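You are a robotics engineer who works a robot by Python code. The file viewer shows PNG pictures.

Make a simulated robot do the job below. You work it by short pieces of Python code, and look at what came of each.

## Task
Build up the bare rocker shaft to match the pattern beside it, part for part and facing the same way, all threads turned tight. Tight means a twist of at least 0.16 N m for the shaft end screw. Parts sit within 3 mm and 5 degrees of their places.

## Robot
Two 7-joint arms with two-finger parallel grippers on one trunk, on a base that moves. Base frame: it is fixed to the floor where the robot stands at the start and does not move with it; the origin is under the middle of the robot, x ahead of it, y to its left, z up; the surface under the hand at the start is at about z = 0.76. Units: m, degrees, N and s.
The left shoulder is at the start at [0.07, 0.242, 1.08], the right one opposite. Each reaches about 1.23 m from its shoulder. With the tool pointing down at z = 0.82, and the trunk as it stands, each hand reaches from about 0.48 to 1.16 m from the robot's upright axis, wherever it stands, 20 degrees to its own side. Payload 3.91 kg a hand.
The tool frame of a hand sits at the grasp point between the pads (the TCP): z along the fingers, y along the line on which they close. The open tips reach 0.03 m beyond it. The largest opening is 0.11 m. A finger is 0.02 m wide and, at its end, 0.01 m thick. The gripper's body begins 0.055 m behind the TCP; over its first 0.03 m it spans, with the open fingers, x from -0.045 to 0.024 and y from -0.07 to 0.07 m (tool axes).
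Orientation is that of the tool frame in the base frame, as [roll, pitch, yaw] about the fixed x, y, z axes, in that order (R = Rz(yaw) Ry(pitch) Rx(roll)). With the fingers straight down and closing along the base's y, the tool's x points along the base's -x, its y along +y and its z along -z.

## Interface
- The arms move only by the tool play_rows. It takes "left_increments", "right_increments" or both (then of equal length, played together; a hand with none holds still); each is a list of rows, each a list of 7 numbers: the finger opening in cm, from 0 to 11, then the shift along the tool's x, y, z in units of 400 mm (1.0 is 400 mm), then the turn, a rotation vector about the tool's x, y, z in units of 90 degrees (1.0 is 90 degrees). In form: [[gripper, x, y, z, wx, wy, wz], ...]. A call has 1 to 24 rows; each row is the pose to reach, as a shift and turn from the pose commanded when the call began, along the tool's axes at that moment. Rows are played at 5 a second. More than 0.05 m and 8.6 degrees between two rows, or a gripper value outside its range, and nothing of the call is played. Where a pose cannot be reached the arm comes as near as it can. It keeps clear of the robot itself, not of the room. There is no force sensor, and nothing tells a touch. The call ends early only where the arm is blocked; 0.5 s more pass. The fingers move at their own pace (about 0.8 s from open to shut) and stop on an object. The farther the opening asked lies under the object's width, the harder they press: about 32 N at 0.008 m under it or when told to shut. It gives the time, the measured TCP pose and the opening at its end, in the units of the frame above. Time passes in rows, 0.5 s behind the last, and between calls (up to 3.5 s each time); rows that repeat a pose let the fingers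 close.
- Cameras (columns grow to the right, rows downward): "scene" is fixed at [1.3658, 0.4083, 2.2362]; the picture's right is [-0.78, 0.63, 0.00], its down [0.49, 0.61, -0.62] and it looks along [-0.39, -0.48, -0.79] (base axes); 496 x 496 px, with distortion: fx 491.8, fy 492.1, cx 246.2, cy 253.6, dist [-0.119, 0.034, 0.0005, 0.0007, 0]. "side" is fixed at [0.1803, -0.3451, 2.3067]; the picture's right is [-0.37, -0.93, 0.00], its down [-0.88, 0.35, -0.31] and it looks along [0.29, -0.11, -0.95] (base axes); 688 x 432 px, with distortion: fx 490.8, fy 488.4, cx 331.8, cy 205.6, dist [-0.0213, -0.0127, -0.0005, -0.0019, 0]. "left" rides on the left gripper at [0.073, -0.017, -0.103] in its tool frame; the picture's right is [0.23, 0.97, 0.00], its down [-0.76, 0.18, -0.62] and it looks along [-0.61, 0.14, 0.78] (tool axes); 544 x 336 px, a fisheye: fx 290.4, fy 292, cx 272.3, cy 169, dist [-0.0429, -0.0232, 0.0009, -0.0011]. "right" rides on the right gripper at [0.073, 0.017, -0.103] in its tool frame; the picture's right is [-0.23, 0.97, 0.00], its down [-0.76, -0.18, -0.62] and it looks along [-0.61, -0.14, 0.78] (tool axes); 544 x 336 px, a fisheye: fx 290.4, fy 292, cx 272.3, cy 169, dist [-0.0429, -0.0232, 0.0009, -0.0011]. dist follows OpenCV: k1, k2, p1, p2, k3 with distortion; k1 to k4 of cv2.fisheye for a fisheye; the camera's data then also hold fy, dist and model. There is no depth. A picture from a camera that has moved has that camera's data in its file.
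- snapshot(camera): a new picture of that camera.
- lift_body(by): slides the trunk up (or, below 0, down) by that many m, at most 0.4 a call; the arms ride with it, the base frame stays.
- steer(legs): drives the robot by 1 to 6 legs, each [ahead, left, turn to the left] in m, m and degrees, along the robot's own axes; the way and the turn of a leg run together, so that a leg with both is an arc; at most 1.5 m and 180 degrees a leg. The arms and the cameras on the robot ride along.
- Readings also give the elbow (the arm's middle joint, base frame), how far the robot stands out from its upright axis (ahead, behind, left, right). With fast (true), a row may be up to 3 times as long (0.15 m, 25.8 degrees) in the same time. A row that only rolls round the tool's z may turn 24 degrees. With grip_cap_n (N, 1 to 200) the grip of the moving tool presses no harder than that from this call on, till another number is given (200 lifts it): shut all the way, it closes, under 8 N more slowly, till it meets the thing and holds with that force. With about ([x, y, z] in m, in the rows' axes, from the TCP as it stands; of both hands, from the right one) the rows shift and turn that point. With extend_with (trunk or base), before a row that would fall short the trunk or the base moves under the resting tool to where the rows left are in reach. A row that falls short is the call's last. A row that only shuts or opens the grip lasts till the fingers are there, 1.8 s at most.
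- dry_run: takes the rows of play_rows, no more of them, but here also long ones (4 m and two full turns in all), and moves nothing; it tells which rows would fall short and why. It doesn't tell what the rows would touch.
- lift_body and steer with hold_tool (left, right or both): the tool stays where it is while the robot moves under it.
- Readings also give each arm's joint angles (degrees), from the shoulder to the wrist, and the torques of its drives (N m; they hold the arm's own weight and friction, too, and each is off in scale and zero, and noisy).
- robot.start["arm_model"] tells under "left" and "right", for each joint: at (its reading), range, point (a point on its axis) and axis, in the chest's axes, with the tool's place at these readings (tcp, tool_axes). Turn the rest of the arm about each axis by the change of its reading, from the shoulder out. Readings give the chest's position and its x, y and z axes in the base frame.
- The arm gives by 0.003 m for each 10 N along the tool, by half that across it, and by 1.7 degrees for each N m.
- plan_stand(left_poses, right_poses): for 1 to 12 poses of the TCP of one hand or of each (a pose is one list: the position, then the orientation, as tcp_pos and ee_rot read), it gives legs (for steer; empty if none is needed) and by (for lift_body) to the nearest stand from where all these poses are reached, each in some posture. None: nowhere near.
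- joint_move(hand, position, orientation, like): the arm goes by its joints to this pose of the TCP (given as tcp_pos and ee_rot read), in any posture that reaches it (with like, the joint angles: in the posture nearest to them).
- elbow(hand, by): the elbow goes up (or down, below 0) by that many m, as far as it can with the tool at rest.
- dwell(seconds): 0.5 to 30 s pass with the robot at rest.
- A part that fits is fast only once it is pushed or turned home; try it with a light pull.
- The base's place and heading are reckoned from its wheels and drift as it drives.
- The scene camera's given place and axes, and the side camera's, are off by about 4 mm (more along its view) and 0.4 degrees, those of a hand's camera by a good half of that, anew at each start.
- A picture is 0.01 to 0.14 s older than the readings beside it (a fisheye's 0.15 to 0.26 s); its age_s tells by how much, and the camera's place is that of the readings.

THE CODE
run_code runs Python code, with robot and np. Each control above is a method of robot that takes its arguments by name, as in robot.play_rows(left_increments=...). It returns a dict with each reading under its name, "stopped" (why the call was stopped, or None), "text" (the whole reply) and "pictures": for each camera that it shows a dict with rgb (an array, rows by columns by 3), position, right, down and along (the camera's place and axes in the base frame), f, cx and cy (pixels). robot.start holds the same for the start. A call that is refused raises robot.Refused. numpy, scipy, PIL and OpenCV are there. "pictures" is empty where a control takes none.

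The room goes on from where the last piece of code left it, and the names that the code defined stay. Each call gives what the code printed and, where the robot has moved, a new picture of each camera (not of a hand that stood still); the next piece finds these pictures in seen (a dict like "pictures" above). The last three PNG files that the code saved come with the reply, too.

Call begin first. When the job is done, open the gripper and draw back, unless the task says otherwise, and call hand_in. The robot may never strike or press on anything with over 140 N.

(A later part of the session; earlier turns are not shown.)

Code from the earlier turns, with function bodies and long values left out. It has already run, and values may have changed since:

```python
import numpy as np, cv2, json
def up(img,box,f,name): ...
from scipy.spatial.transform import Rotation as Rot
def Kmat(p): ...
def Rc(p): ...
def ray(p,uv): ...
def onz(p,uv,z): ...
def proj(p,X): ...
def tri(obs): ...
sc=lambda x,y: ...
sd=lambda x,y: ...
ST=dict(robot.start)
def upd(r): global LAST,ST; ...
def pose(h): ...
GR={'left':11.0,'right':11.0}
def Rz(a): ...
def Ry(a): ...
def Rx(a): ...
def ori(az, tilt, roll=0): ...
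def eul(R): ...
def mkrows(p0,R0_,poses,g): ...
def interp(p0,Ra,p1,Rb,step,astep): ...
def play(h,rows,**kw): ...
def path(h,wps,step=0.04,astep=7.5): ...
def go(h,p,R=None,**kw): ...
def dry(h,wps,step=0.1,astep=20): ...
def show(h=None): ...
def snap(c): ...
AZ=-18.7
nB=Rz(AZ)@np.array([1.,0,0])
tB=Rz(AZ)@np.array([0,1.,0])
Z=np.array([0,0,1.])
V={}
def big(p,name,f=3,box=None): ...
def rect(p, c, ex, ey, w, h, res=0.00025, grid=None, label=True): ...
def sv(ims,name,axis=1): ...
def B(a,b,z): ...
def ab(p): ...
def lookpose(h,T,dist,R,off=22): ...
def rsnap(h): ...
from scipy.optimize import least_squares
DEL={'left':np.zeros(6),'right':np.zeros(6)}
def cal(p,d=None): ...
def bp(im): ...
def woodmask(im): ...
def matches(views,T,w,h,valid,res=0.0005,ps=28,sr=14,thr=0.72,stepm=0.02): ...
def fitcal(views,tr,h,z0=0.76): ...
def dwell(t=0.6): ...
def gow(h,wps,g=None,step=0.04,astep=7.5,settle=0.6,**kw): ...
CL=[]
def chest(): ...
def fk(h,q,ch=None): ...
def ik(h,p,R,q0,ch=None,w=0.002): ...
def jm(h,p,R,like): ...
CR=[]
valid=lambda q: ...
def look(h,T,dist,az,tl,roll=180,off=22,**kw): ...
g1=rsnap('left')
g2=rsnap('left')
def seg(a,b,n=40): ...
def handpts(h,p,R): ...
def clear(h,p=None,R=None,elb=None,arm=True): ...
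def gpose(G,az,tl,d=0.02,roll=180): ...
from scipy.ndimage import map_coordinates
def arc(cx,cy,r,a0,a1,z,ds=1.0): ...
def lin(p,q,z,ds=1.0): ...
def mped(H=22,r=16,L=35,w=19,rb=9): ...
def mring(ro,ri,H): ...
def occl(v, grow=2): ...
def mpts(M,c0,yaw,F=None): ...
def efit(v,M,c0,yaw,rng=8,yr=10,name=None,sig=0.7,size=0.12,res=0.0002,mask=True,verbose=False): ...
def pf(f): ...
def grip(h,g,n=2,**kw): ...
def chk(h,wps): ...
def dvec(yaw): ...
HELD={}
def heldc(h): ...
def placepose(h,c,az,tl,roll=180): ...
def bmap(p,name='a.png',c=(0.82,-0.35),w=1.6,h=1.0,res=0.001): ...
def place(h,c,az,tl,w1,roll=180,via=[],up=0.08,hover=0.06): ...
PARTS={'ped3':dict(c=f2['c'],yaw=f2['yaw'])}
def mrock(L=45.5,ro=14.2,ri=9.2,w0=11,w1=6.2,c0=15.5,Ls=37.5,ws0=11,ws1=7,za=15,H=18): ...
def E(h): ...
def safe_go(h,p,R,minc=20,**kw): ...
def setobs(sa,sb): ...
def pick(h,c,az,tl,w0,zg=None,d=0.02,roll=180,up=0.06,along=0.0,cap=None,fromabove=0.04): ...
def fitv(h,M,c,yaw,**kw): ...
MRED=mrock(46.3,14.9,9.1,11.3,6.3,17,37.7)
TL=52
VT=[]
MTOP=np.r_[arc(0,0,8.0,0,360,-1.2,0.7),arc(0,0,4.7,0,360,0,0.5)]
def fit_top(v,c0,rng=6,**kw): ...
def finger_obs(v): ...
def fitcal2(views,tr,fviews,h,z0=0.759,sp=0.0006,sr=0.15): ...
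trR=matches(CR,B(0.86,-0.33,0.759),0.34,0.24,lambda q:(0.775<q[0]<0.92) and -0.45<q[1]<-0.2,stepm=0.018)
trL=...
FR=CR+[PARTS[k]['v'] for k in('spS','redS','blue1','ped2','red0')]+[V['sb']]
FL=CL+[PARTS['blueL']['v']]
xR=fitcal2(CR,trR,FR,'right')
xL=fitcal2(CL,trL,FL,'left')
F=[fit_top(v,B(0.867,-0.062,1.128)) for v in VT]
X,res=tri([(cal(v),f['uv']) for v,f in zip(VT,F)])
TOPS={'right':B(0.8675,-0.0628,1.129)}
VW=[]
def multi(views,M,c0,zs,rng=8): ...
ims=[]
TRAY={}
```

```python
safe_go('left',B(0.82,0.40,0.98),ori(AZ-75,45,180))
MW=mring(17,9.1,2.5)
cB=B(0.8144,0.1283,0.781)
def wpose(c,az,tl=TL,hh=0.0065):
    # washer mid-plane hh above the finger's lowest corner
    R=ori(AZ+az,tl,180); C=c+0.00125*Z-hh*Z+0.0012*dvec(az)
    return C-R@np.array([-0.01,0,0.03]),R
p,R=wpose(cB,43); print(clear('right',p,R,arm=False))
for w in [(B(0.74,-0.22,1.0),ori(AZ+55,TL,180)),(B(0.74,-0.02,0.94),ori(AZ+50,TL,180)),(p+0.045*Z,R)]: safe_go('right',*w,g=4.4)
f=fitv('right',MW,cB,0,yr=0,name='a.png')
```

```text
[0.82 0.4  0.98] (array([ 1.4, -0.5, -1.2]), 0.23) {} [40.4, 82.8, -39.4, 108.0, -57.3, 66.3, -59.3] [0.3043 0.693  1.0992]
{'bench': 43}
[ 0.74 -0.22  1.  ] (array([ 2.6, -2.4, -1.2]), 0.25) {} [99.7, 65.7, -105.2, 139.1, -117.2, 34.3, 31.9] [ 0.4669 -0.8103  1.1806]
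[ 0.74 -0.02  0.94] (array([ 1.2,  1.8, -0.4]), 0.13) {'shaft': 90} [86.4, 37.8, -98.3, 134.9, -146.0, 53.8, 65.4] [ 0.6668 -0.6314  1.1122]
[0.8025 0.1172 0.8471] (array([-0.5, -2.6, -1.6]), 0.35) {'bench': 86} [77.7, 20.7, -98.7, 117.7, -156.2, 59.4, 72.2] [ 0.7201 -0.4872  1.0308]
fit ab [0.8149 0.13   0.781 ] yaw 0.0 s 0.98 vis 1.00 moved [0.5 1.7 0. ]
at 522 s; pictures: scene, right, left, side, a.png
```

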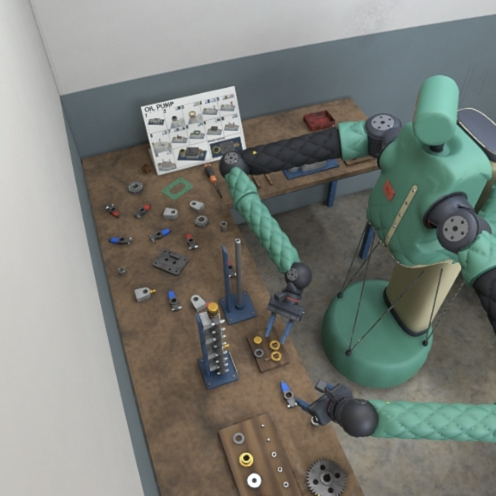

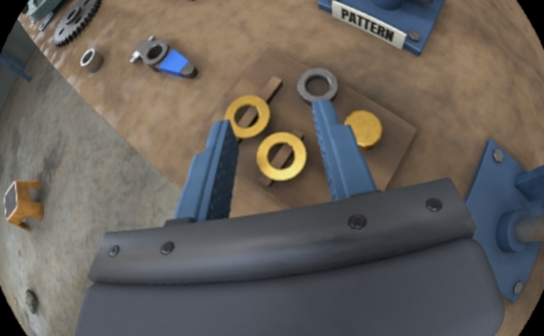

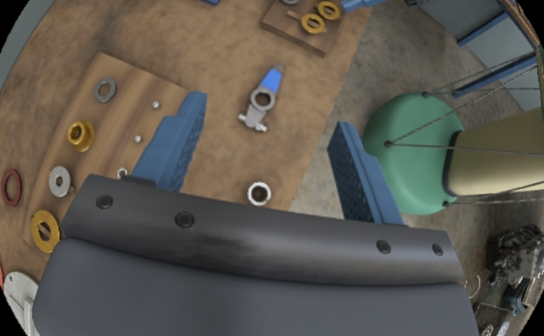

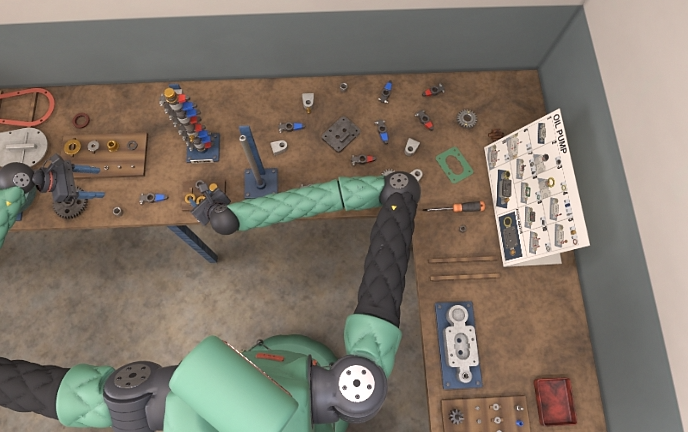

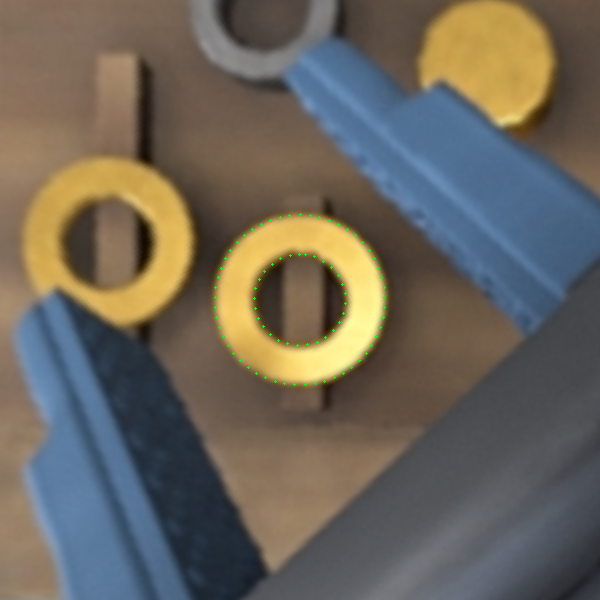

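```python
def fine(h,p,R,tol=0.9,n=2,step=0.004):
    for i in range(n):
        e=go(h,p,R,step=step)
        if np.abs(e[0]).max()<tol: break
    return e
def pickw(h,c,az):
    p,R=wpose(c,az)
    fine(h,p+0.014*Z,R,step=0.012); e=fine(h,p,R)
    v0=rsnap(h); w=grip(h,0,3); p1,R1=pose(h); hc=R.T@(c-p1); hc[1]=0; HELD[h]=dict(c=hc,R=R.T); print(e,w)
    go(h,p1+0.05*Z,R,step=0.01); return v0
v0=pickw('right',f['c'],43)
f=fitv('right',MW,heldc('right'),0,yr=0,size=0.07,res=0.000125)
sv([rect(cal(v0),cB,-tB,nB,0.112,0.112,0.0002),f['im']],'a.png')
```

```text
(array([0.9, 0.3, 0.4]), 0.1) 0.0323
fit ab [0.8145 0.1295 0.8293] yaw 0.0 s 0.76 vis 0.78 moved [-0.6  0.   0. ]
at 532 s; pictures: scene, right, side, a.png
```

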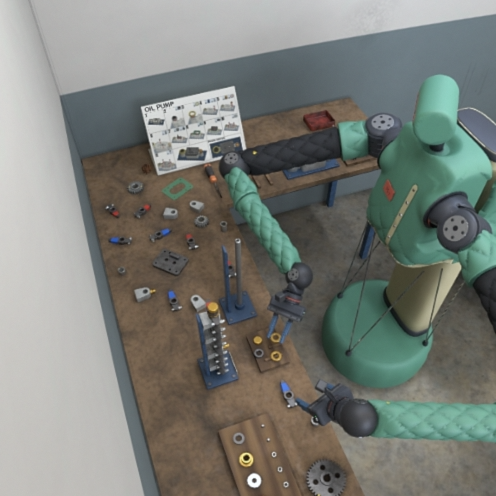

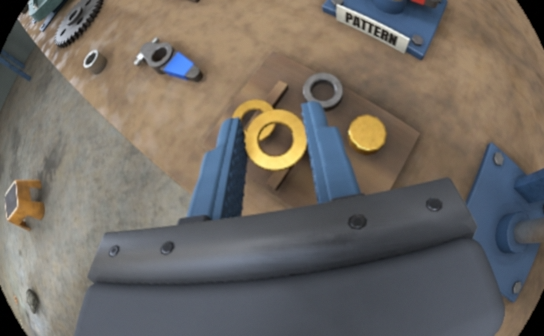

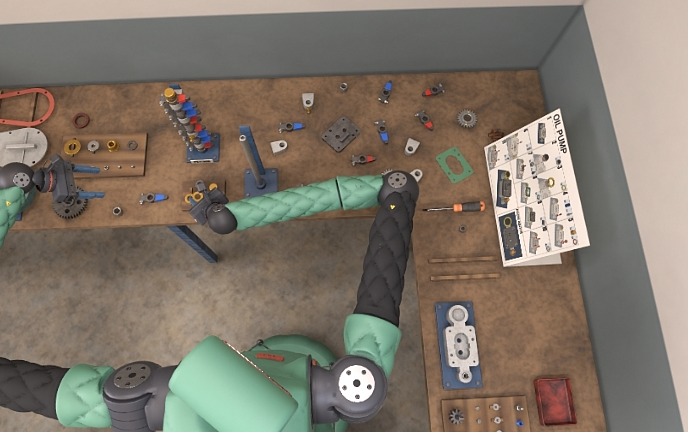

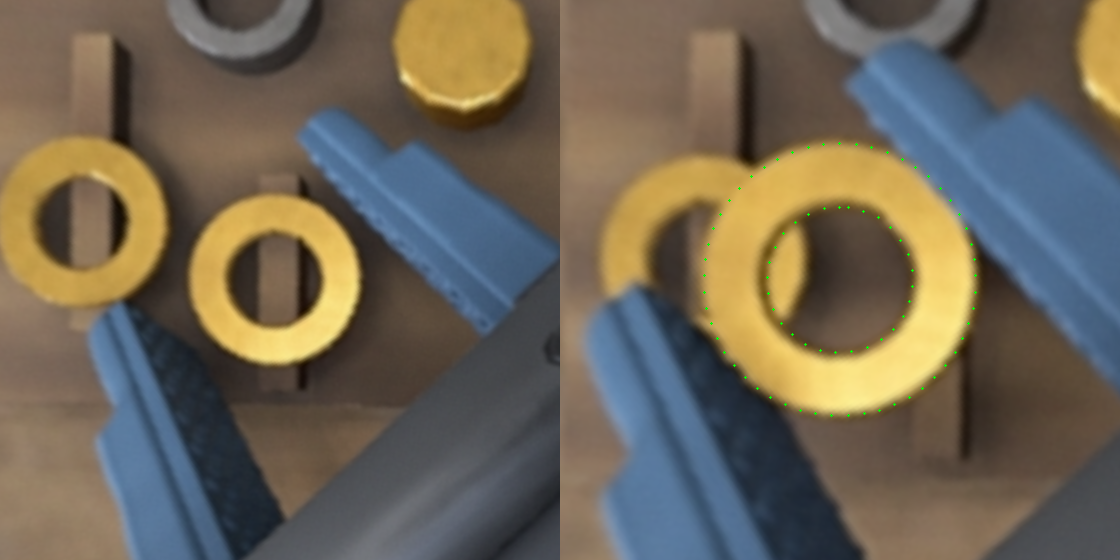

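```python
def upd_held(h,f):
    v=f['v']; HELD[h]['c']=v['R'].T@(f['c']-v['tcp'])
def topview(h,H,res=0.0001,size=0.05,rb=9.0):
    dwell(.5); v=rsnap(h); c=cal(v); T=TOPS[h]; hc=heldc(h)
    im=rect(c,T,-tB,nB,size,size,res).copy()
    def draw(P,col):
        d=P-c['position']; P=c['position']+d*((T[2]-c['position'][2])/d[:,2])[:,None]
        for q in P-T: cv2.circle(im,(int(round(size/res/2-.5-q@tB/res)),int(round(size/res/2-.5-q@nB/res))),1,col,-1)
    draw(mpts(MTOP,T,0)[0][::2],(0,255,0)); draw(mpts(arc(0,0,rb,0,360,0,1.5),hc,0)[0],(255,0,0)); draw(mpts(arc(0,0,rb,0,360,H,1.5),hc,0)[0],(255,0,255))
    return v,im
def partpose(h,z,az,tl=TL,off=np.zeros(3)):
    T=TOPS[h]; return placepose(h,np.array([T[0],T[1],z])+off,az,tl)
upd_held('right',f)
safe_go('right',B(0.76,0.04,0.95),ori(AZ+43,TL,180))
safe_go('right',B(0.77,-0.05,1.17),ori(AZ+43,TL,180))
p,R=partpose('right',1.129+0.025,43); safe_go('right',p,R,minc=10)
p,R=partpose('right',1.129+0.004,43); print(fine('right',p,R,step=0.008),clear('right'))
v,im=topview('right',2.5); sv(im,'a.png')
```

```text
[0.76 0.04 0.95] (array([-0.2, -0.3, -3.1]), 0.44) {'shaft': 86} [84.8, 29.3, -95.2, 130.4, -147.7, 63.0, 71.5] [ 0.7013 -0.5638  1.0991]
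[ 0.77 -0.05  1.17] (array([0.2, 0.4, 5.6]), 0.44) {} [102.7, 40.4, -83.7, 132.3, -116.1, 62.0, 59.6] [ 0.6405 -0.6537  1.2492]
[ 0.8559 -0.0742  1.175 ] (array([ 1. , -0.6, -2.5]), 0.42) {'shaft': 86} [101.6, 41.9, -85.0, 123.1, -112.0, 57.0, 48.1] [ 0.6323 -0.6636  1.2366]
(array([0.1, 0.7, 0.8]), 0.17) {'shaft': 76}
at 540 s; pictures: scene, right, side, a.png
```

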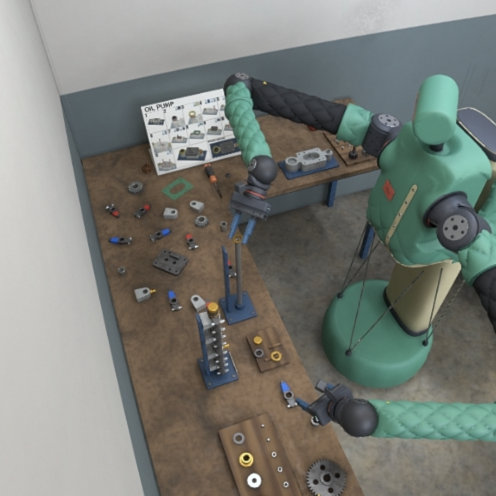

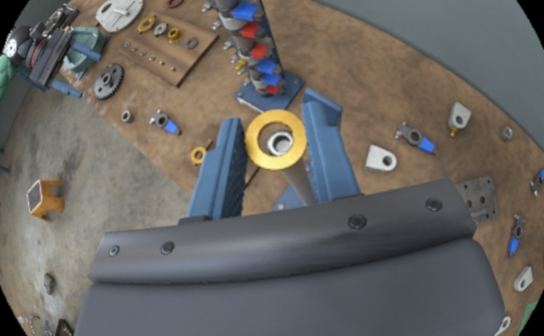

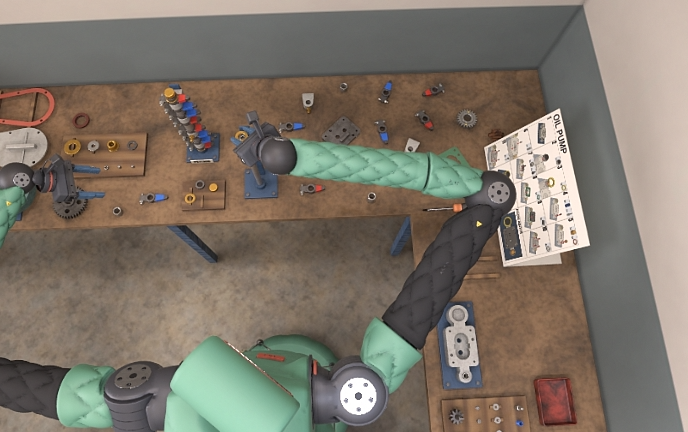

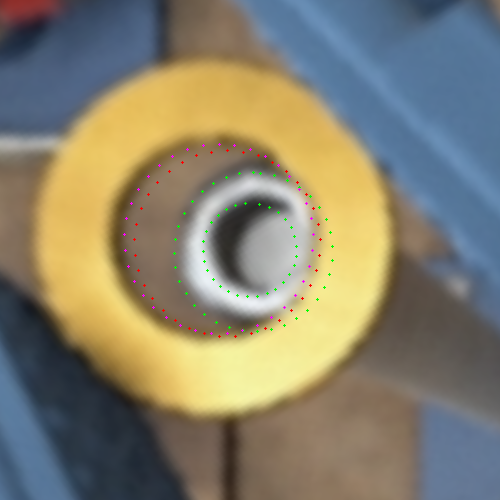

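```python
def tq(h): return np.array(ST[h+'_joint torques'])
def slide(h,z,az,tl=TL,seglen=0.07,step=0.008,off=np.zeros(3),quiet=False):
    z0=heldc(h)[2]; n=max(1,int(np.ceil(abs(z-z0)/seglen))); log=[]
    for i in range(1,n+1):
        p,R=partpose(h,z0+(z-z0)*i/n,az,tl,off); chk(h,[(p,R)]); e=go(h,p,R,step=step)
        log.append((round(z0+(z-z0)*i/n,3),np.round(ab(e[0]),1).tolist(),e[1]))
        if e[0][2]>3.5: print('HELD UP',log); raise RuntimeError('held up')
    if not quiet: print(log,clear(h),ST[h+'_joint angles'],E(h))
slide('right',1.119,43,step=0.002); v,im=topview('right',2.5)
slide('right',0.803,43)
dwell(.5); v=rsnap('right')
sv([im,cv2.resize(v['rgb'][60:210,200:350],(500,500),interpolation=cv2.INTER_CUBIC)],'a.png')
```

```text
[(np.float64(1.119), [1.4, 0.0, -2.1], 0.17)] {'shaft': 64, 'bar': 95} [99.0, 42.3, -86.2, 124.2, -116.3, 55.6, 49.7] [ 0.6343 -0.6677  1.2148]
[(np.float64(1.054), [0.5, -0.7, 0.9], 0.43), (np.float64(0.991), [0.5, -0.0, -1.5], 0.51), (np.float64(0.929), [1.2, 1.1, 2.1], 0.19), (np.float64(0.866), [-0.5, 1.0, 0.0], 0.47), (np.float64(0.803), [1.2, 0.5, 2.8], 0.17)] {'shaft': 28, 'bar': 53, 'bench': 68} [73.9, 41.5, -95.5, 121.0, -151.7, 45.7, 58.1] [ 0.6263 -0.6617  1.0244]
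at 557 s; pictures: scene, right, side, a.png
```

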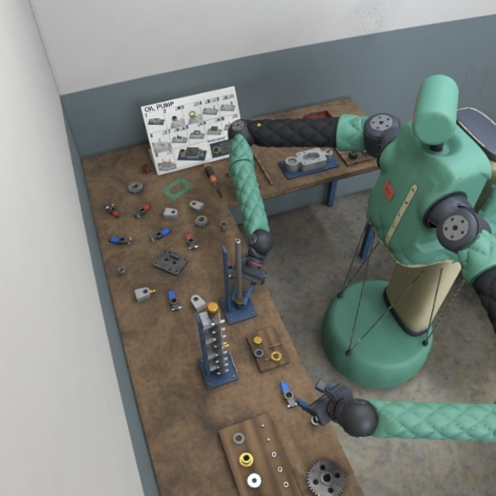

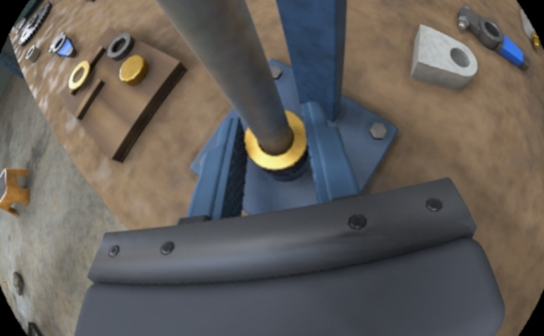

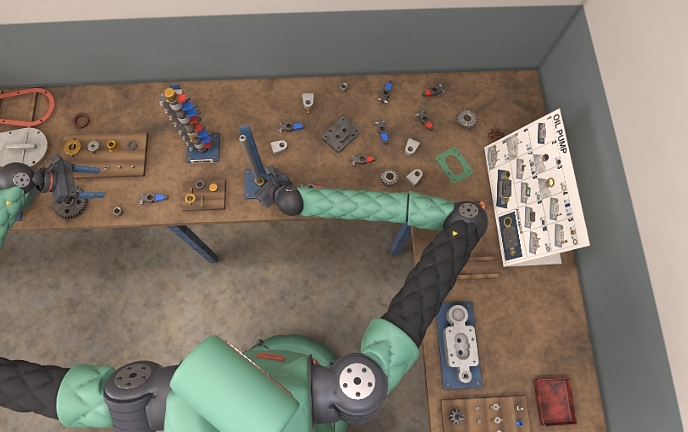

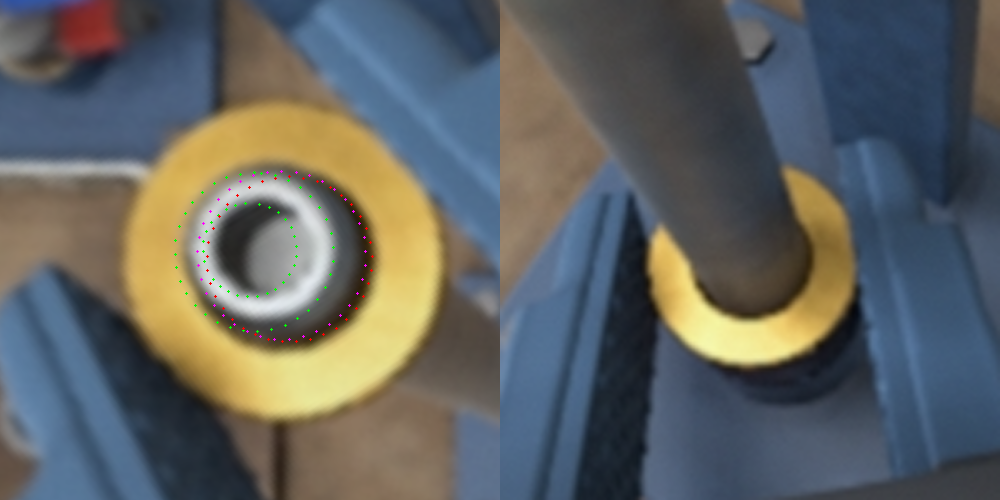

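```python
def rel(h,d,n=1,g=None,rot=None,settle=0.6):
    p,R=pose(h); g=GR[h] if g is None else g; rv=np.zeros(3) if rot is None else R.T@np.array(rot,float)/90
    play(h,[[float(g)]+list(R.T@np.array(d)*(i+1)/n/0.4)+list(rv*(i+1)/n) for i in range(n)])
    if settle: dwell(settle)
z0=heldc('right')[2]; cmd=z0
for i in range(9):
    dz=0.004 if i<2 else 0.002
    rel('right',-dz*Z,2); cmd-=dz; z=heldc('right')[2]
    print(round(cmd,4),round(z,4),round((z-cmd)*1000,1),tq('right'))
    if z-cmd>0.003: break
v=rsnap('right'); sv(cv2.resize(v['rgb'][60:210,200:350],(500,500),interpolation=cv2.INTER_CUBIC),'a.png')
```

```text
0.8017 0.8 -1.7 [32.87  0.92 12.21 11.77  1.46 -0.43 -0.29]
0.7977 0.7965 -1.1 [31.22  0.15 10.83 13.36  1.82 -0.61 -0.26]
0.7957 0.795 -0.6 [30.62  1.18 10.74 11.41  1.75 -0.29 -0.18]
0.7937 0.7949 1.2 [27.21  0.91  7.27 12.32  2.52 -0.2  -0.22]
0.7917 0.7949 3.2 [24.14  1.29  3.95 11.21  2.98  0.07 -0.16]
at 563 s; pictures: scene, right, side, a.png
```

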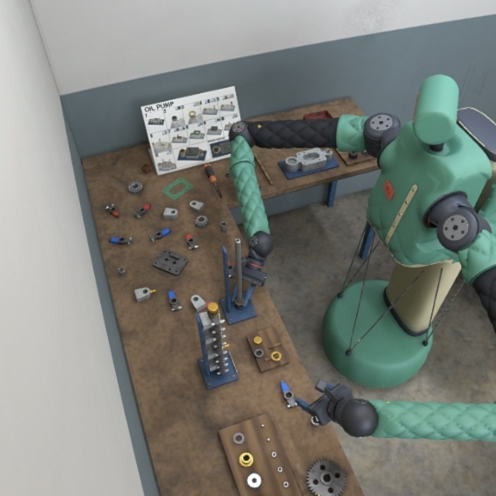

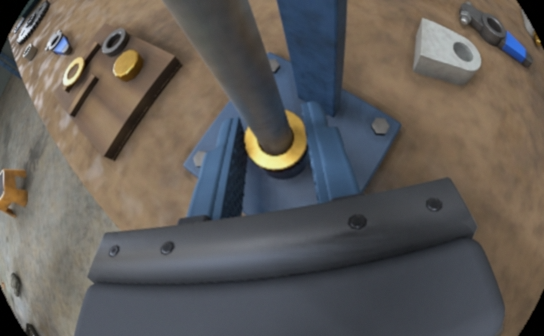

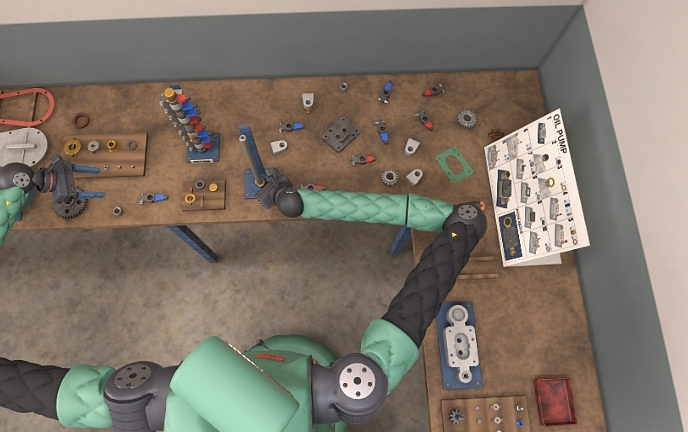

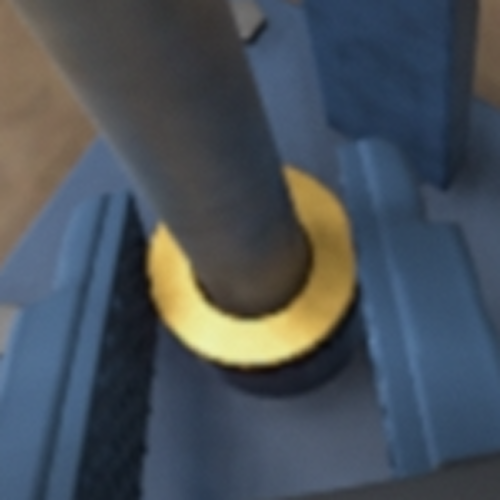

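```python
rel('right',0.003*Z,1); print(grip('right',4.2,3))
v=rsnap('right'); im1=cv2.resize(v['rgb'][60:210,200:350],(500,500),interpolation=cv2.INTER_CUBIC)
p,R=pose('right'); go('right',p-0.055*dvec(43)+0.03*Z,R,step=0.012)
dwell(.5); v=rsnap('right'); V['w1']=v
sv([im1,rect(cal(v),B(0.8675,-0.0628,0.795),-Rz(43)@tB,Z,0.1,0.1,0.0002,0.01)],'a.png')
for z in (0.787,0.790,0.793): print(z,pf(efit(v,arc(0,0,17,130,310,2.5),B(0.8675,-0.0628,z),0,yr=0,rng=3)))
```

```text
0.0427
0.787 ab [ 0.8671 -0.0631  0.787 ] yaw 0.0 s 0.91 vis 1.00
0.79 ab [ 0.8662 -0.0643  0.79  ] yaw 0.0 s 0.91 vis 1.00
0.793 ab [ 0.8654 -0.0655  0.793 ] yaw 0.0 s 0.90 vis 1.00
at 568 s; pictures: scene, right, side, a.png
```

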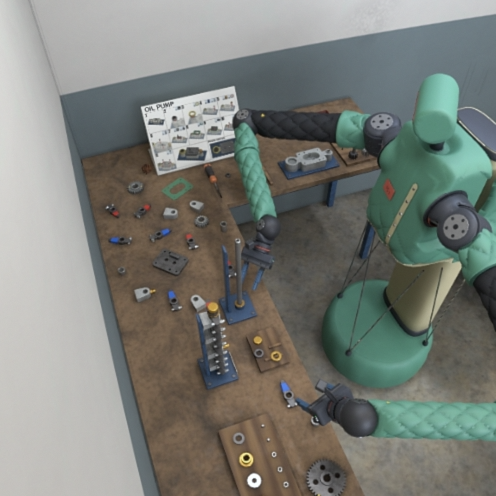

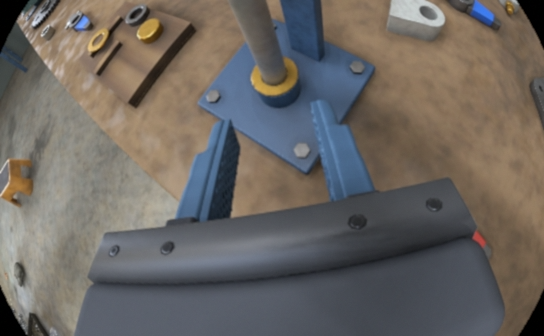

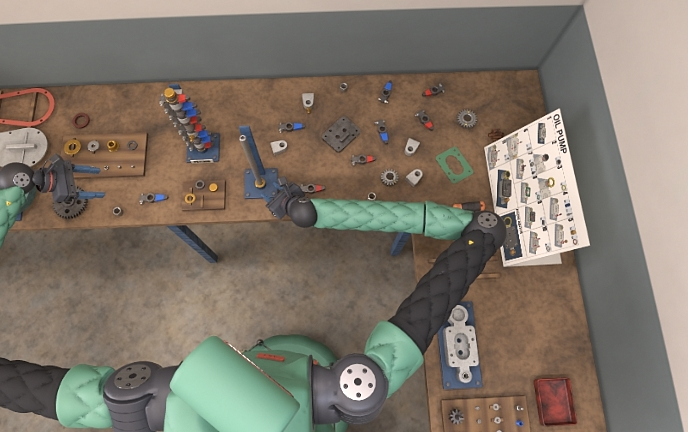

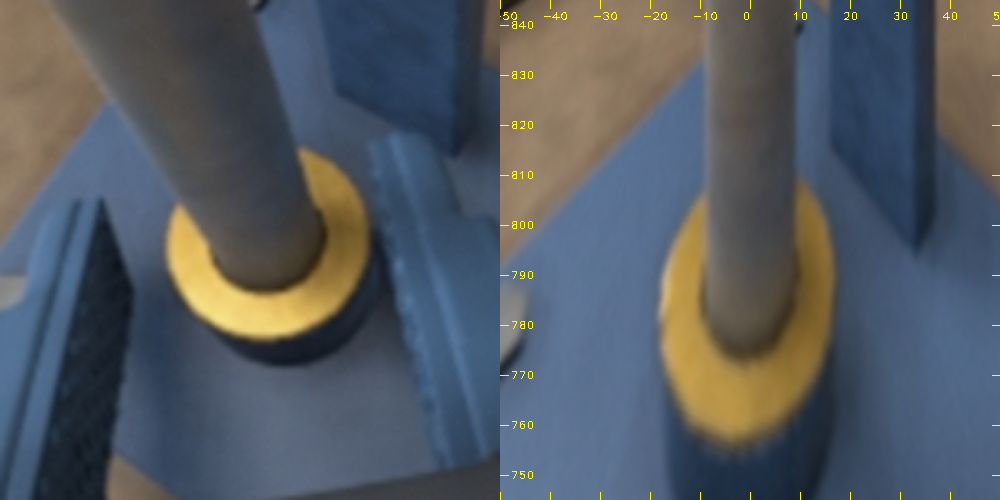

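```python
safe_go('right',B(0.78,-0.16,0.95),ori(AZ+50,TL,180))
safe_go('right',B(0.80,-0.16,1.22),ori(AZ+60,40,180))
safe_go('right',B(0.99,0.07,1.235),ori(AZ+85,25,180)); dwell(.5); v=rsnap('right'); V['ptop']=v
PATc=B(1.011,0.130,1.096)
MARM=MRED[(np.hypot(MRED[:,0],MRED[:,1])>16.5)]
f=efit(v,MARM,PATc,-90,rng=8); print(pf(f))
sv([f['im'],rect(cal(v),B(0.94,0.03,0.772),-tB,nB,0.36,0.3,0.0005,0.02),rect(cal(V['w1']),B(0.87,-0.063,0.772),-tB,nB,0.15,0.15,0.00025,0.01)],'a.png')
```

```text
[ 0.78 -0.16  0.95] (array([-0.3, -1.3,  1.9]), 0.14) {} [85.8, 56.0, -96.1, 135.0, -133.8, 42.1, 46.4] [ 0.5461 -0.7578  1.1188]
[ 0.8  -0.16  1.22] (array([1. , 1.4, 0.2]), 0.49) {} [112.1, 51.2, -88.2, 123.1, -77.9, 59.1, 14.9] [ 0.5563 -0.7304  1.2875]
[0.99  0.07  1.235] (array([ 1.4,  0.9, -0.2]), 0.41) {} [108.0, 15.2, -87.5, 77.3, -65.8, 76.7, -21.4] [ 0.7221 -0.4381  1.3151]
ab [1.0106 0.1343 1.096 ] yaw -88.5 s 0.69 vis 0.97
at 577 s; pictures: scene, right, side, a.png
```

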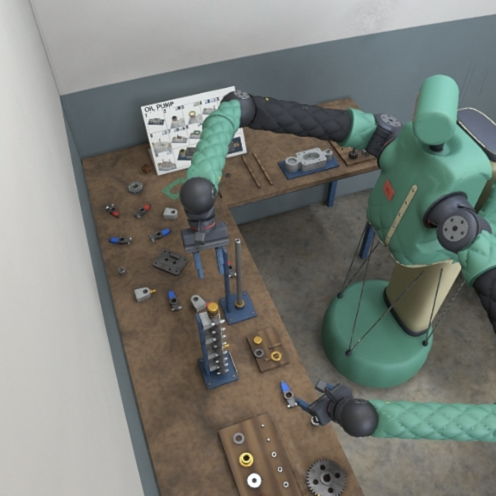

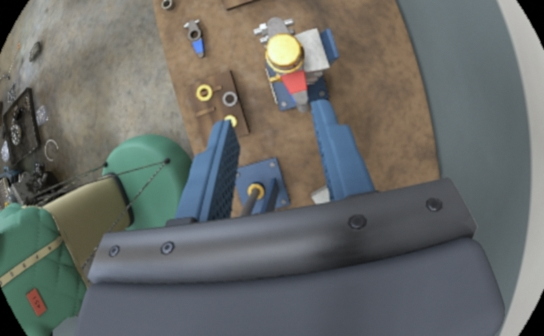

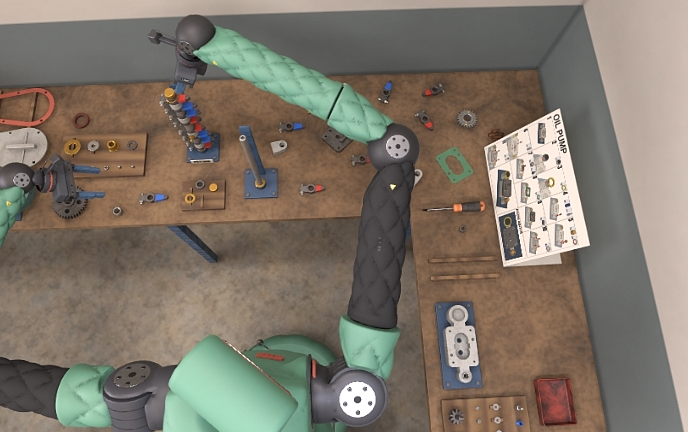

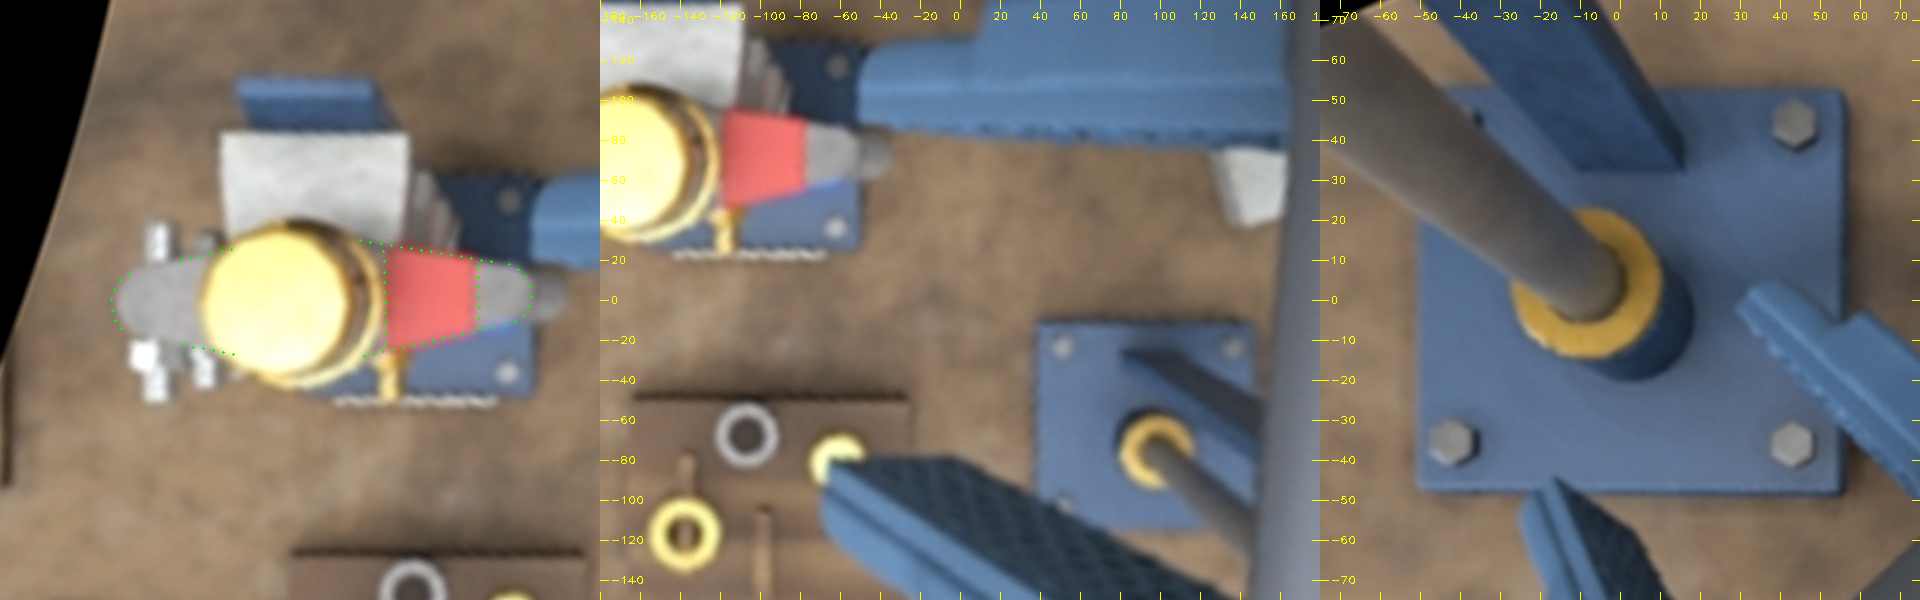

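```python
YROCK,YPED=-90.2,-0.5
def tpick(h,M,c,yaw,azoff,w0,az=None,zg=None,along=0.0,hov=0.07):
    a=az if az is not None else yaw+azoff
    p,R=gpose(c+0.017*Z,a,TL); safe_go(h,p+hov*Z-0.015*dvec(a),R,g=w0)
    f=fitv(h,M,c,yaw,yr=0 if az is not None else 10,rng=10)
    if f['s']<0.55: sv(f['im'],'a.png'); raise RuntimeError('poor fit')
    a=az if az is not None else f['yaw']+azoff
    w=pick(h,f['c'],a,TL,w0,zg=zg,along=along,up=0.07,fromabove=0.045)
    f1=fitv(h,M,heldc(h),f['yaw'],yr=0 if az is not None else 4,rng=4); upd_held(h,f1)
    v=f1['v']; x=v['R'][:,2]; HELD[h]['dyaw']=(f1['yaw']-(np.degrees(np.arctan2(x[1],x[0]))-AZ)+180)%360-180
    print('dyaw',HELD[h]['dyaw'],'hc',HELD[h]['c']*1000)
    return f,f1
def hover_top(h,az,H,via=[]):
    for w in via: safe_go(h,*w)
    p,R=partpose(h,1.129+0.035,az); q=pose(h)[0]
    safe_go(h,p-0.10*dvec(az),R); safe_go(h,p,R,minc=10)
    p,R=partpose(h,1.129+0.004,az); print('top',fine(h,p,R,step=0.008))
    return topview(h,H)
safe_go('right',B(0.86,-0.22,1.23),ori(AZ+85,40,180)); safe_go('right',B(0.85,-0.27,1.0),ori(AZ+90,TL,180))
f,f1=tpick('right',MRED,PARTS['red0']['c'],-90,180,4.6)
az=(YROCK-HELD['right']['dyaw'])%360; print(az)
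v,im=hover_top('right',az,18,via=[(B(0.86,-0.22,1.05),ori(AZ+az,TL,180))])
sv([f['im'],f1['im'],cv2.resize(im,(600,600))],'a.png')
```

```text
[ 0.86 -0.22  1.23] (array([-4.4, -2.4, -2.3]), 0.26) {} [101.8, 52.5, -79.2, 109.5, -58.9, 69.8, -26.7] [ 0.565  -0.7365  1.2288]
[ 0.85 -0.27  1.  ] (array([2.9, 2.2, 1.6]), 0.39) {} [80.8, 61.1, -81.2, 113.3, -56.3, 53.9, -50.5] [ 0.5039 -0.784   1.1056]
[ 0.8441 -0.2615  0.8583] (array([ 0.3, -2.5,  3.8]), 0.25) {} [71.3, 60.1, -85.3, 111.6, -60.6, 45.7, -58.6] [ 0.4966 -0.7808  1.0557]
fit ab [ 0.8452 -0.2298  0.759 ] yaw -89.7 s 0.83 vis 0.97 moved [1. 1. 0.]
pick err (array([ 0.6,  0.1, -1.4]), 0.17) {'bench': 28} width 0.0295
fit ab [ 0.8459 -0.232   0.8293] yaw -90.7 s 0.58 vis 0.74 moved [-0.8 -1.8  0. ]
dyaw 179.10811283214025 hc [-13.5933  -0.8781  27.9157]
90.69188716785976
[ 0.86 -0.22  1.05] (array([ 1.3, -0.5,  0.5]), 0.32) {} [84.5, 56.6, -80.8, 112.8, -56.8, 53.8, -45.4] [ 0.5385 -0.7621  1.1259]
[ 0.8698 -0.1764  1.1919] (array([ 0.7,  1.3, -1.4]), 0.17) {} [94.1, 50.6, -77.5, 109.1, -53.9, 59.4, -36.0] [ 0.5848 -0.7251  1.1884]
[ 0.8685 -0.0764  1.1919] (array([-2.6, -1.2,  1.6]), 0.37) {} [96.3, 42.2, -79.9, 108.7, -58.9, 54.2, -28.5] [ 0.6385 -0.6669  1.2053]
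top (array([-0.8, -0.7,  0.7]), 0.26)
at 601 s; pictures: scene, right, side, a.png
```

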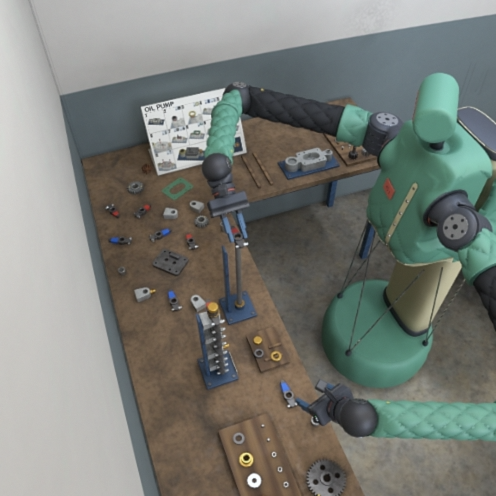

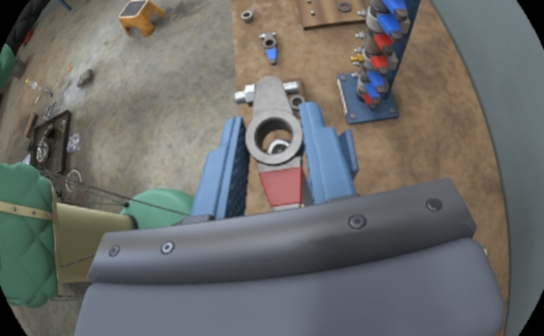

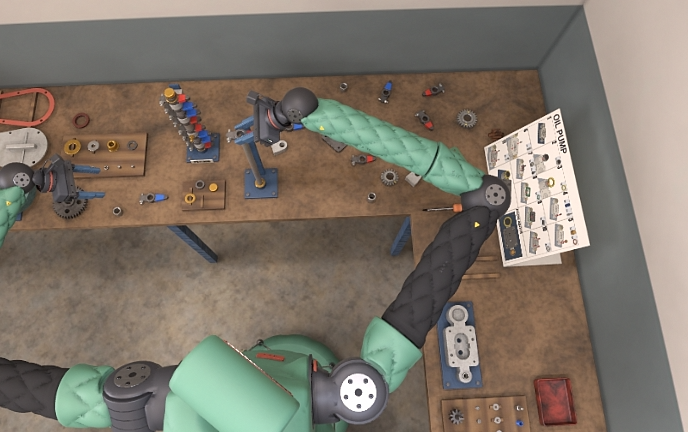

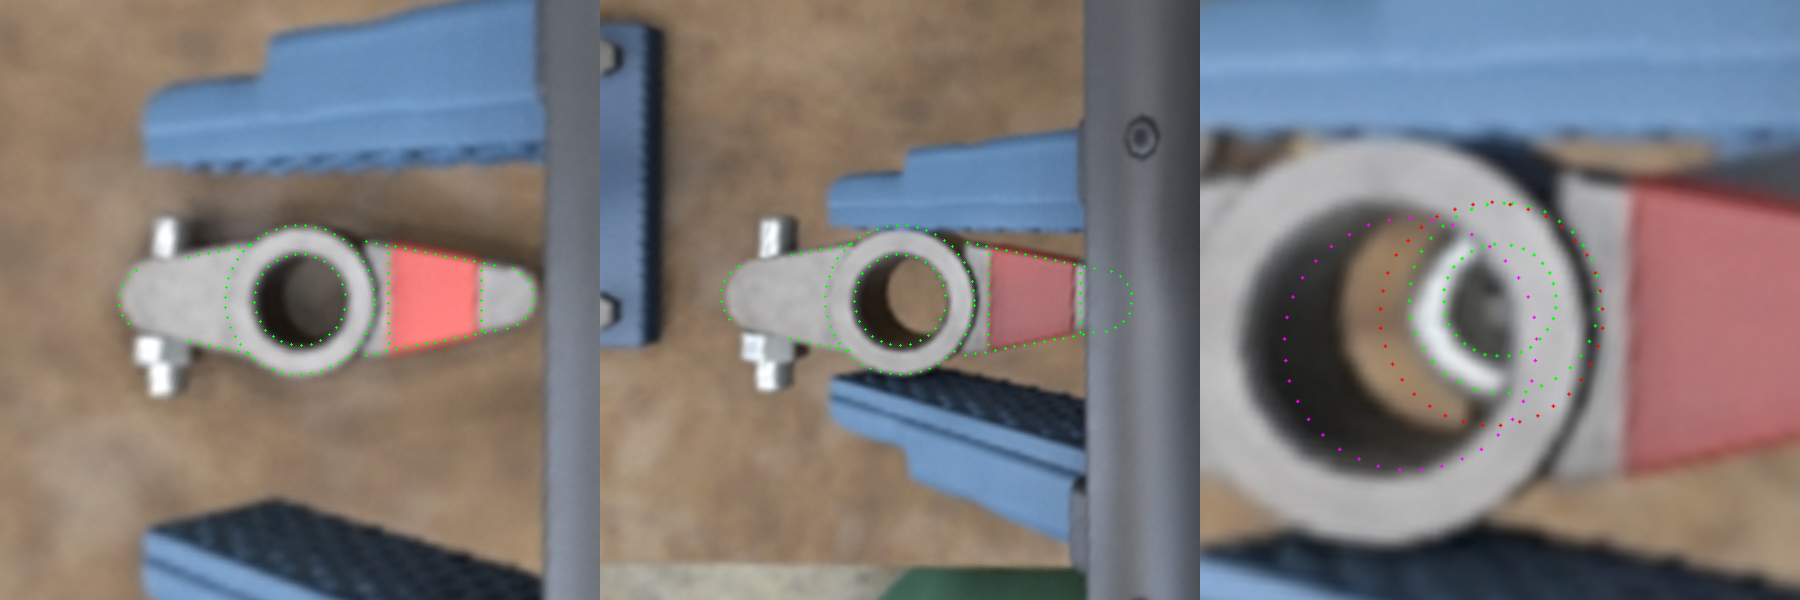

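```python
for vv in (f1['v'],v):
    c=vv['tcp']+vv['R']@HELD['right']['c']
    for r_ in (9.0,9.3,9.6,9.9):
        g=efit(vv,arc(0,0,r_,0,360,18,0.6),c,0,yr=0,rng=4,sig=0.5); print(r_,round(g['s'],3),np.round(ab(g['c']-c)*1000,2))
for r_ in (9.0,9.3,9.6,9.9):
    g=efit(f['v'],arc(0,0,r_,0,360,18,0.6),f['c'],0,yr=0,rng=4,sig=0.5); print('bench',r_,round(g['s'],3),np.round(ab(g['c']-f['c'])*1000,2))
```

```text
9.0 0.884 [-0.12 -1.08  0.  ]
9.3 0.924 [-0.14 -0.77  0.  ]
9.6 0.921 [-0.18 -0.47  0.  ]
9.9 0.898 [-0.23 -0.04  0.  ]
9.0 0.855 [0.45 1.79 0.  ]
9.3 0.919 [0.43 2.11 0.  ]
9.6 0.94 [0.49 2.32 0.  ]
9.9 0.941 [0.54 2.02 0.  ]
bench 9.0 0.991 [-0.07 -0.7   0.  ]
bench 9.3 0.994 [-0.1  -0.52  0.  ]
bench 9.6 0.994 [-0.29 -0.27  0.  ]
bench 9.9 0.992 [-0.43 -0.11  0.  ]
at 601 s; pictures: none, as the robot has not moved
```

```python
v2=rsnap('right')
def crop(v,box=(205,60,345,220),k=4): return cv2.resize(v['rgb'][box[1]:box[3],box[0]:box[2]],None,fx=k,fy=k,interpolation=cv2.INTER_CUBIC)
ims=[]
for vv in (f1['v'],v,v2):
    im=crop(vv); c=vv['tcp']+vv['R']@HELD['right']['c']
    for u in proj(cal(vv),mpts(arc(0,0,9.5,0,360,18,1.5),c,0)[0]): cv2.circle(im,(int((u[0]-205+.5)*4),int((u[1]-60+.5)*4)),1,(0,255,0),-1)
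    ims.append(im); print(vv['w'],vv['R'].T@(vv['position']-vv['tcp']),vv['R'].T@vv['along'])
sv(ims,'a.png')
```

```text
0.0295 [ 0.0719  0.0151 -0.1036] [-0.6078 -0.1394  0.7817]
0.0295 [ 0.0734  0.0165 -0.1019] [-0.6069 -0.1436  0.7817]
0.0295 [ 0.0734  0.0165 -0.1019] [-0.6069 -0.1436  0.7817]
at 601 s; pictures: a.png
```

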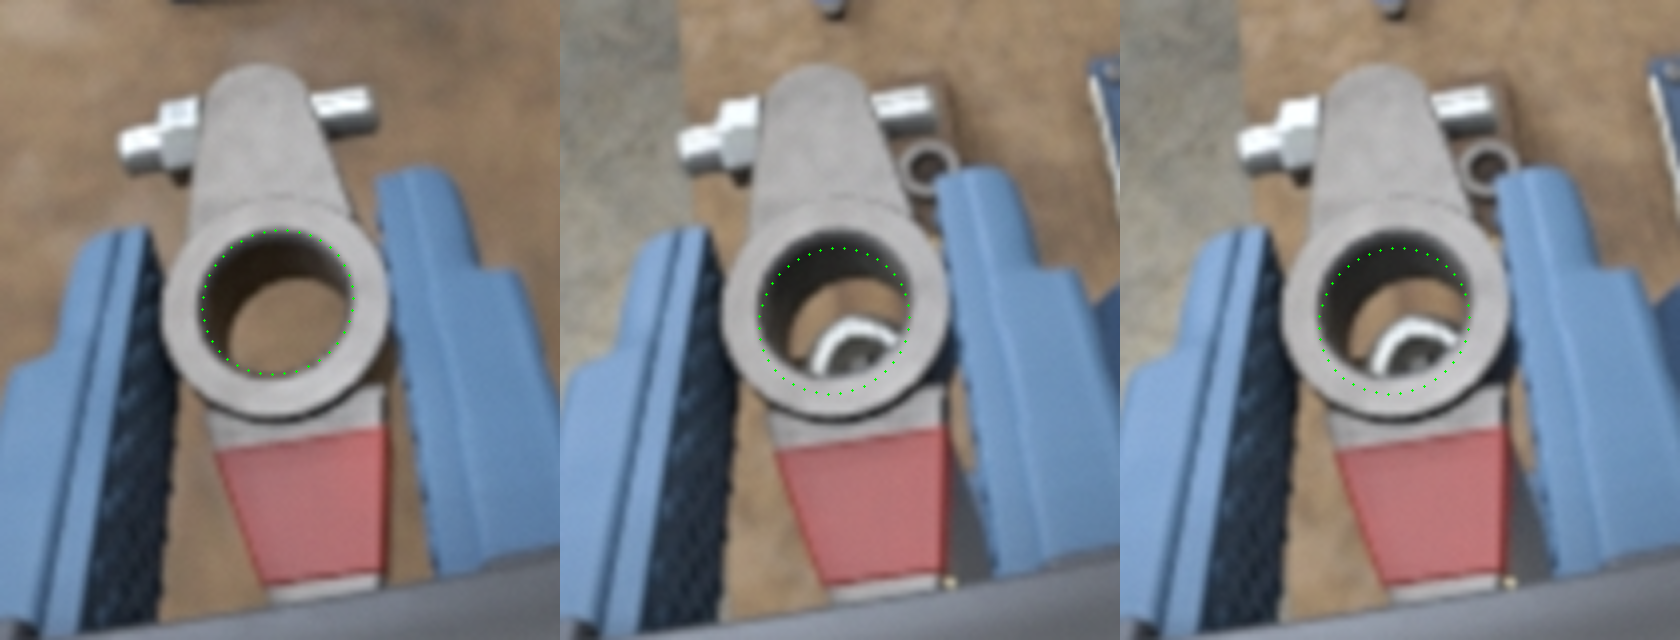

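```python
NOM={}
for h,L in (('right',CR+VT+FR[len(CR):]+[f1['v'],v,f['v'],V['w1'],V['ptop'],V['bh1'],V['c1'],V['s1'],V['s2']]),('left',CL+VW+[g1,g2])):
    d=np.array([q['R'].T@(q['position']-q['tcp']) for q in L]); Rs=Rot.from_matrix([q['R'].T@Rc(q) for q in L]); m=Rs.mean()
    print(h,len(L),d.mean(0),d.std(0)*1000,(m.inv()*Rs).as_rotvec(degrees=True).std(0)); NOM[h]=(d.mean(0),m.as_matrix())
def blend(q,k):
    h=q['hand']; d,M=NOM[h]; o=dict(q); Ra=Rc(q); Rb=q['R']@M
    Rm=Ra@Rot.from_rotvec(k*Rot.from_matrix(Ra.T@Rb).as_rotvec()).as_matrix()
    o['position']=(1-k)*q['position']+k*(q['tcp']+q['R']@d); o['right'],o['down'],o['along']=Rm.T; return o
import io,contextlib
for h,C,tr_ in (('right',CR,trR),('left',CL,trL)):
    for k in (0,0.25,0.5,0.75,1):
        b=io.StringIO()
        with contextlib.redirect_stdout(b): fitcal([blend(q,k) for q in C],tr_,h,0.759)
        print(h,k,b.getvalue().split('\n')[1][:40])
```

```text
right 27 [ 0.0729  0.0166 -0.103 ] [0.7018 1.0032 0.7197] [0.0835 0.0754 0.0761]
left 15 [ 0.0731 -0.0167 -0.1026] [1.3332 0.8426 0.9102] [0.0643 0.067  0.0918]
right 0 61 293 after 0.4553798193454277 d mm [-3
right 0.25 61 293 after 0.37232794832644706 d mm [-
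right 0.5 61 293 after 0.34245059134506933 d mm [-
right 0.75 61 293 after 0.3792057027360685 d mm [-1
right 1 61 293 after 0.4705933381421316 d mm [-0
left 0 72 491 after 0.6719555227409457 d mm [ 0
left 0.25 72 491 after 0.5770863103345584 d mm [ 0
left 0.5 72 491 after 0.5047393192255698 d mm [-0
left 0.75 72 491 after 0.46565919662143046 d mm [-
left 1 72 491 after 0.46784144836051694 d mm [-
at 601 s; pictures: none, as the robot has not moved
```

```python
dn=(NOM['right'][0]*27+NOM['left'][0]*[1,-1,1]*15)/42
NOM['right']=(dn,NOM['right'][1]); NOM['left']=(dn*[1,-1,1],NOM['left'][1])
def rigid(q):
    if q.get('rigid'): return q
    o=blend(q,0.5); d,M=NOM[q['hand']]; o['R']=Rc(o)@M.T; o['tcp']=o['position']-o['R']@d; o['rigid']=True; return o
def rsnap(h):
    r=robot.snapshot(camera=h); upd(r); p=dict(r['pictures'][h]); p['hand']=h
    p['tcp'],p['R']=pose(h); p['w']=ST[h+'_grip_width']; p=rigid(p)
    ST[h+'_tcp_pos']=list(p['tcp']); ST[h+'_ee_rot']=list(eul(p['R']))
    return p
def dwell(t=0.6): return upd(robot.dwell(seconds=max(t,0.5)))
CR=[rigid(q) for q in CR]; CL=[rigid(q) for q in CL]; FR=[rigid(q) for q in FR]; FL=[rigid(q) for q in FL]; VT=[rigid(q) for q in VT]
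xR=fitcal2(CR,trR,FR,'right',sp=0.00045,sr=0.06); xL=fitcal2(CL,trL,FL,'left',sp=0.00045,sr=0.06)
DEL['right']=xR[:6]; DEL['left']=xL[:6]
F=[fit_top(q,B(0.867,-0.062,1.128)) for q in VT]
for g in F: print(pf(g))
X,res=tri([(cal(q),g['uv']) for q,g in zip(VT,F)]); print(ab(X),res)
for vv in (rigid(f1['v']),rigid(v)):
    c=vv['tcp']+vv['R']@HELD['right']['c']
    g=efit(vv,arc(0,0,9.6,0,360,18,0.6),c,0,yr=0,rng=4,sig=0.5); print(round(g['s'],3),vv['R'].T@(g['c']-vv['tcp'])*1000)
```

```text
right nF 336 finger rms 2.573137039916533 0.6322534776206543 -> 0.48623527805107575 tex 0.15805022719911296 d mm [-0.593  -0.6824 -3.9499] deg [ 0.1133  0.1863 -0.0799] z 0.7601881387488952 sd [0.2878 0.3095 0.4171] [0.0794 0.0914 0.1108] 0.5514460731758756 pose rms 0.28834225213399667 0.016546232759244342
left nF 273 finger rms 1.4702142273414143 0.5168032558109816 -> 0.4822448110763342 tex 0.17872688330535963 d mm [ 0.1419  0.2844 -0.8742] deg [-0.0381  0.2821  0.1824] z 0.7594793579714549 sd [0.2675 0.2627 0.3519] [0.0653 0.0811 0.0912] 0.4608874441825787 pose rms 0.3909551463831726 0.014404086298251179
ab [ 0.8677 -0.0628  1.128 ] yaw 0.0 s 0.86 vis 1.00
ab [ 0.8669 -0.0616  1.128 ] yaw 0.0 s 0.94 vis 1.00
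ab [ 0.868  -0.0639  1.128 ] yaw 0.0 s 0.91 vis 1.00
ab [ 0.8678 -0.064   1.128 ] yaw 0.0 s 0.89 vis 1.00
[ 0.8676 -0.0641  1.1299] [array([-0.5,  0.8]), array([0.5, 0.1]), array([-0.8, -0.2]), array([-0.2, -0.5])]
0.976 [-13.0101   0.0678  28.6685]
0.94 [-12.79     0.3271  28.9398]
at 601 s; pictures: none, as the robot has not moved
```

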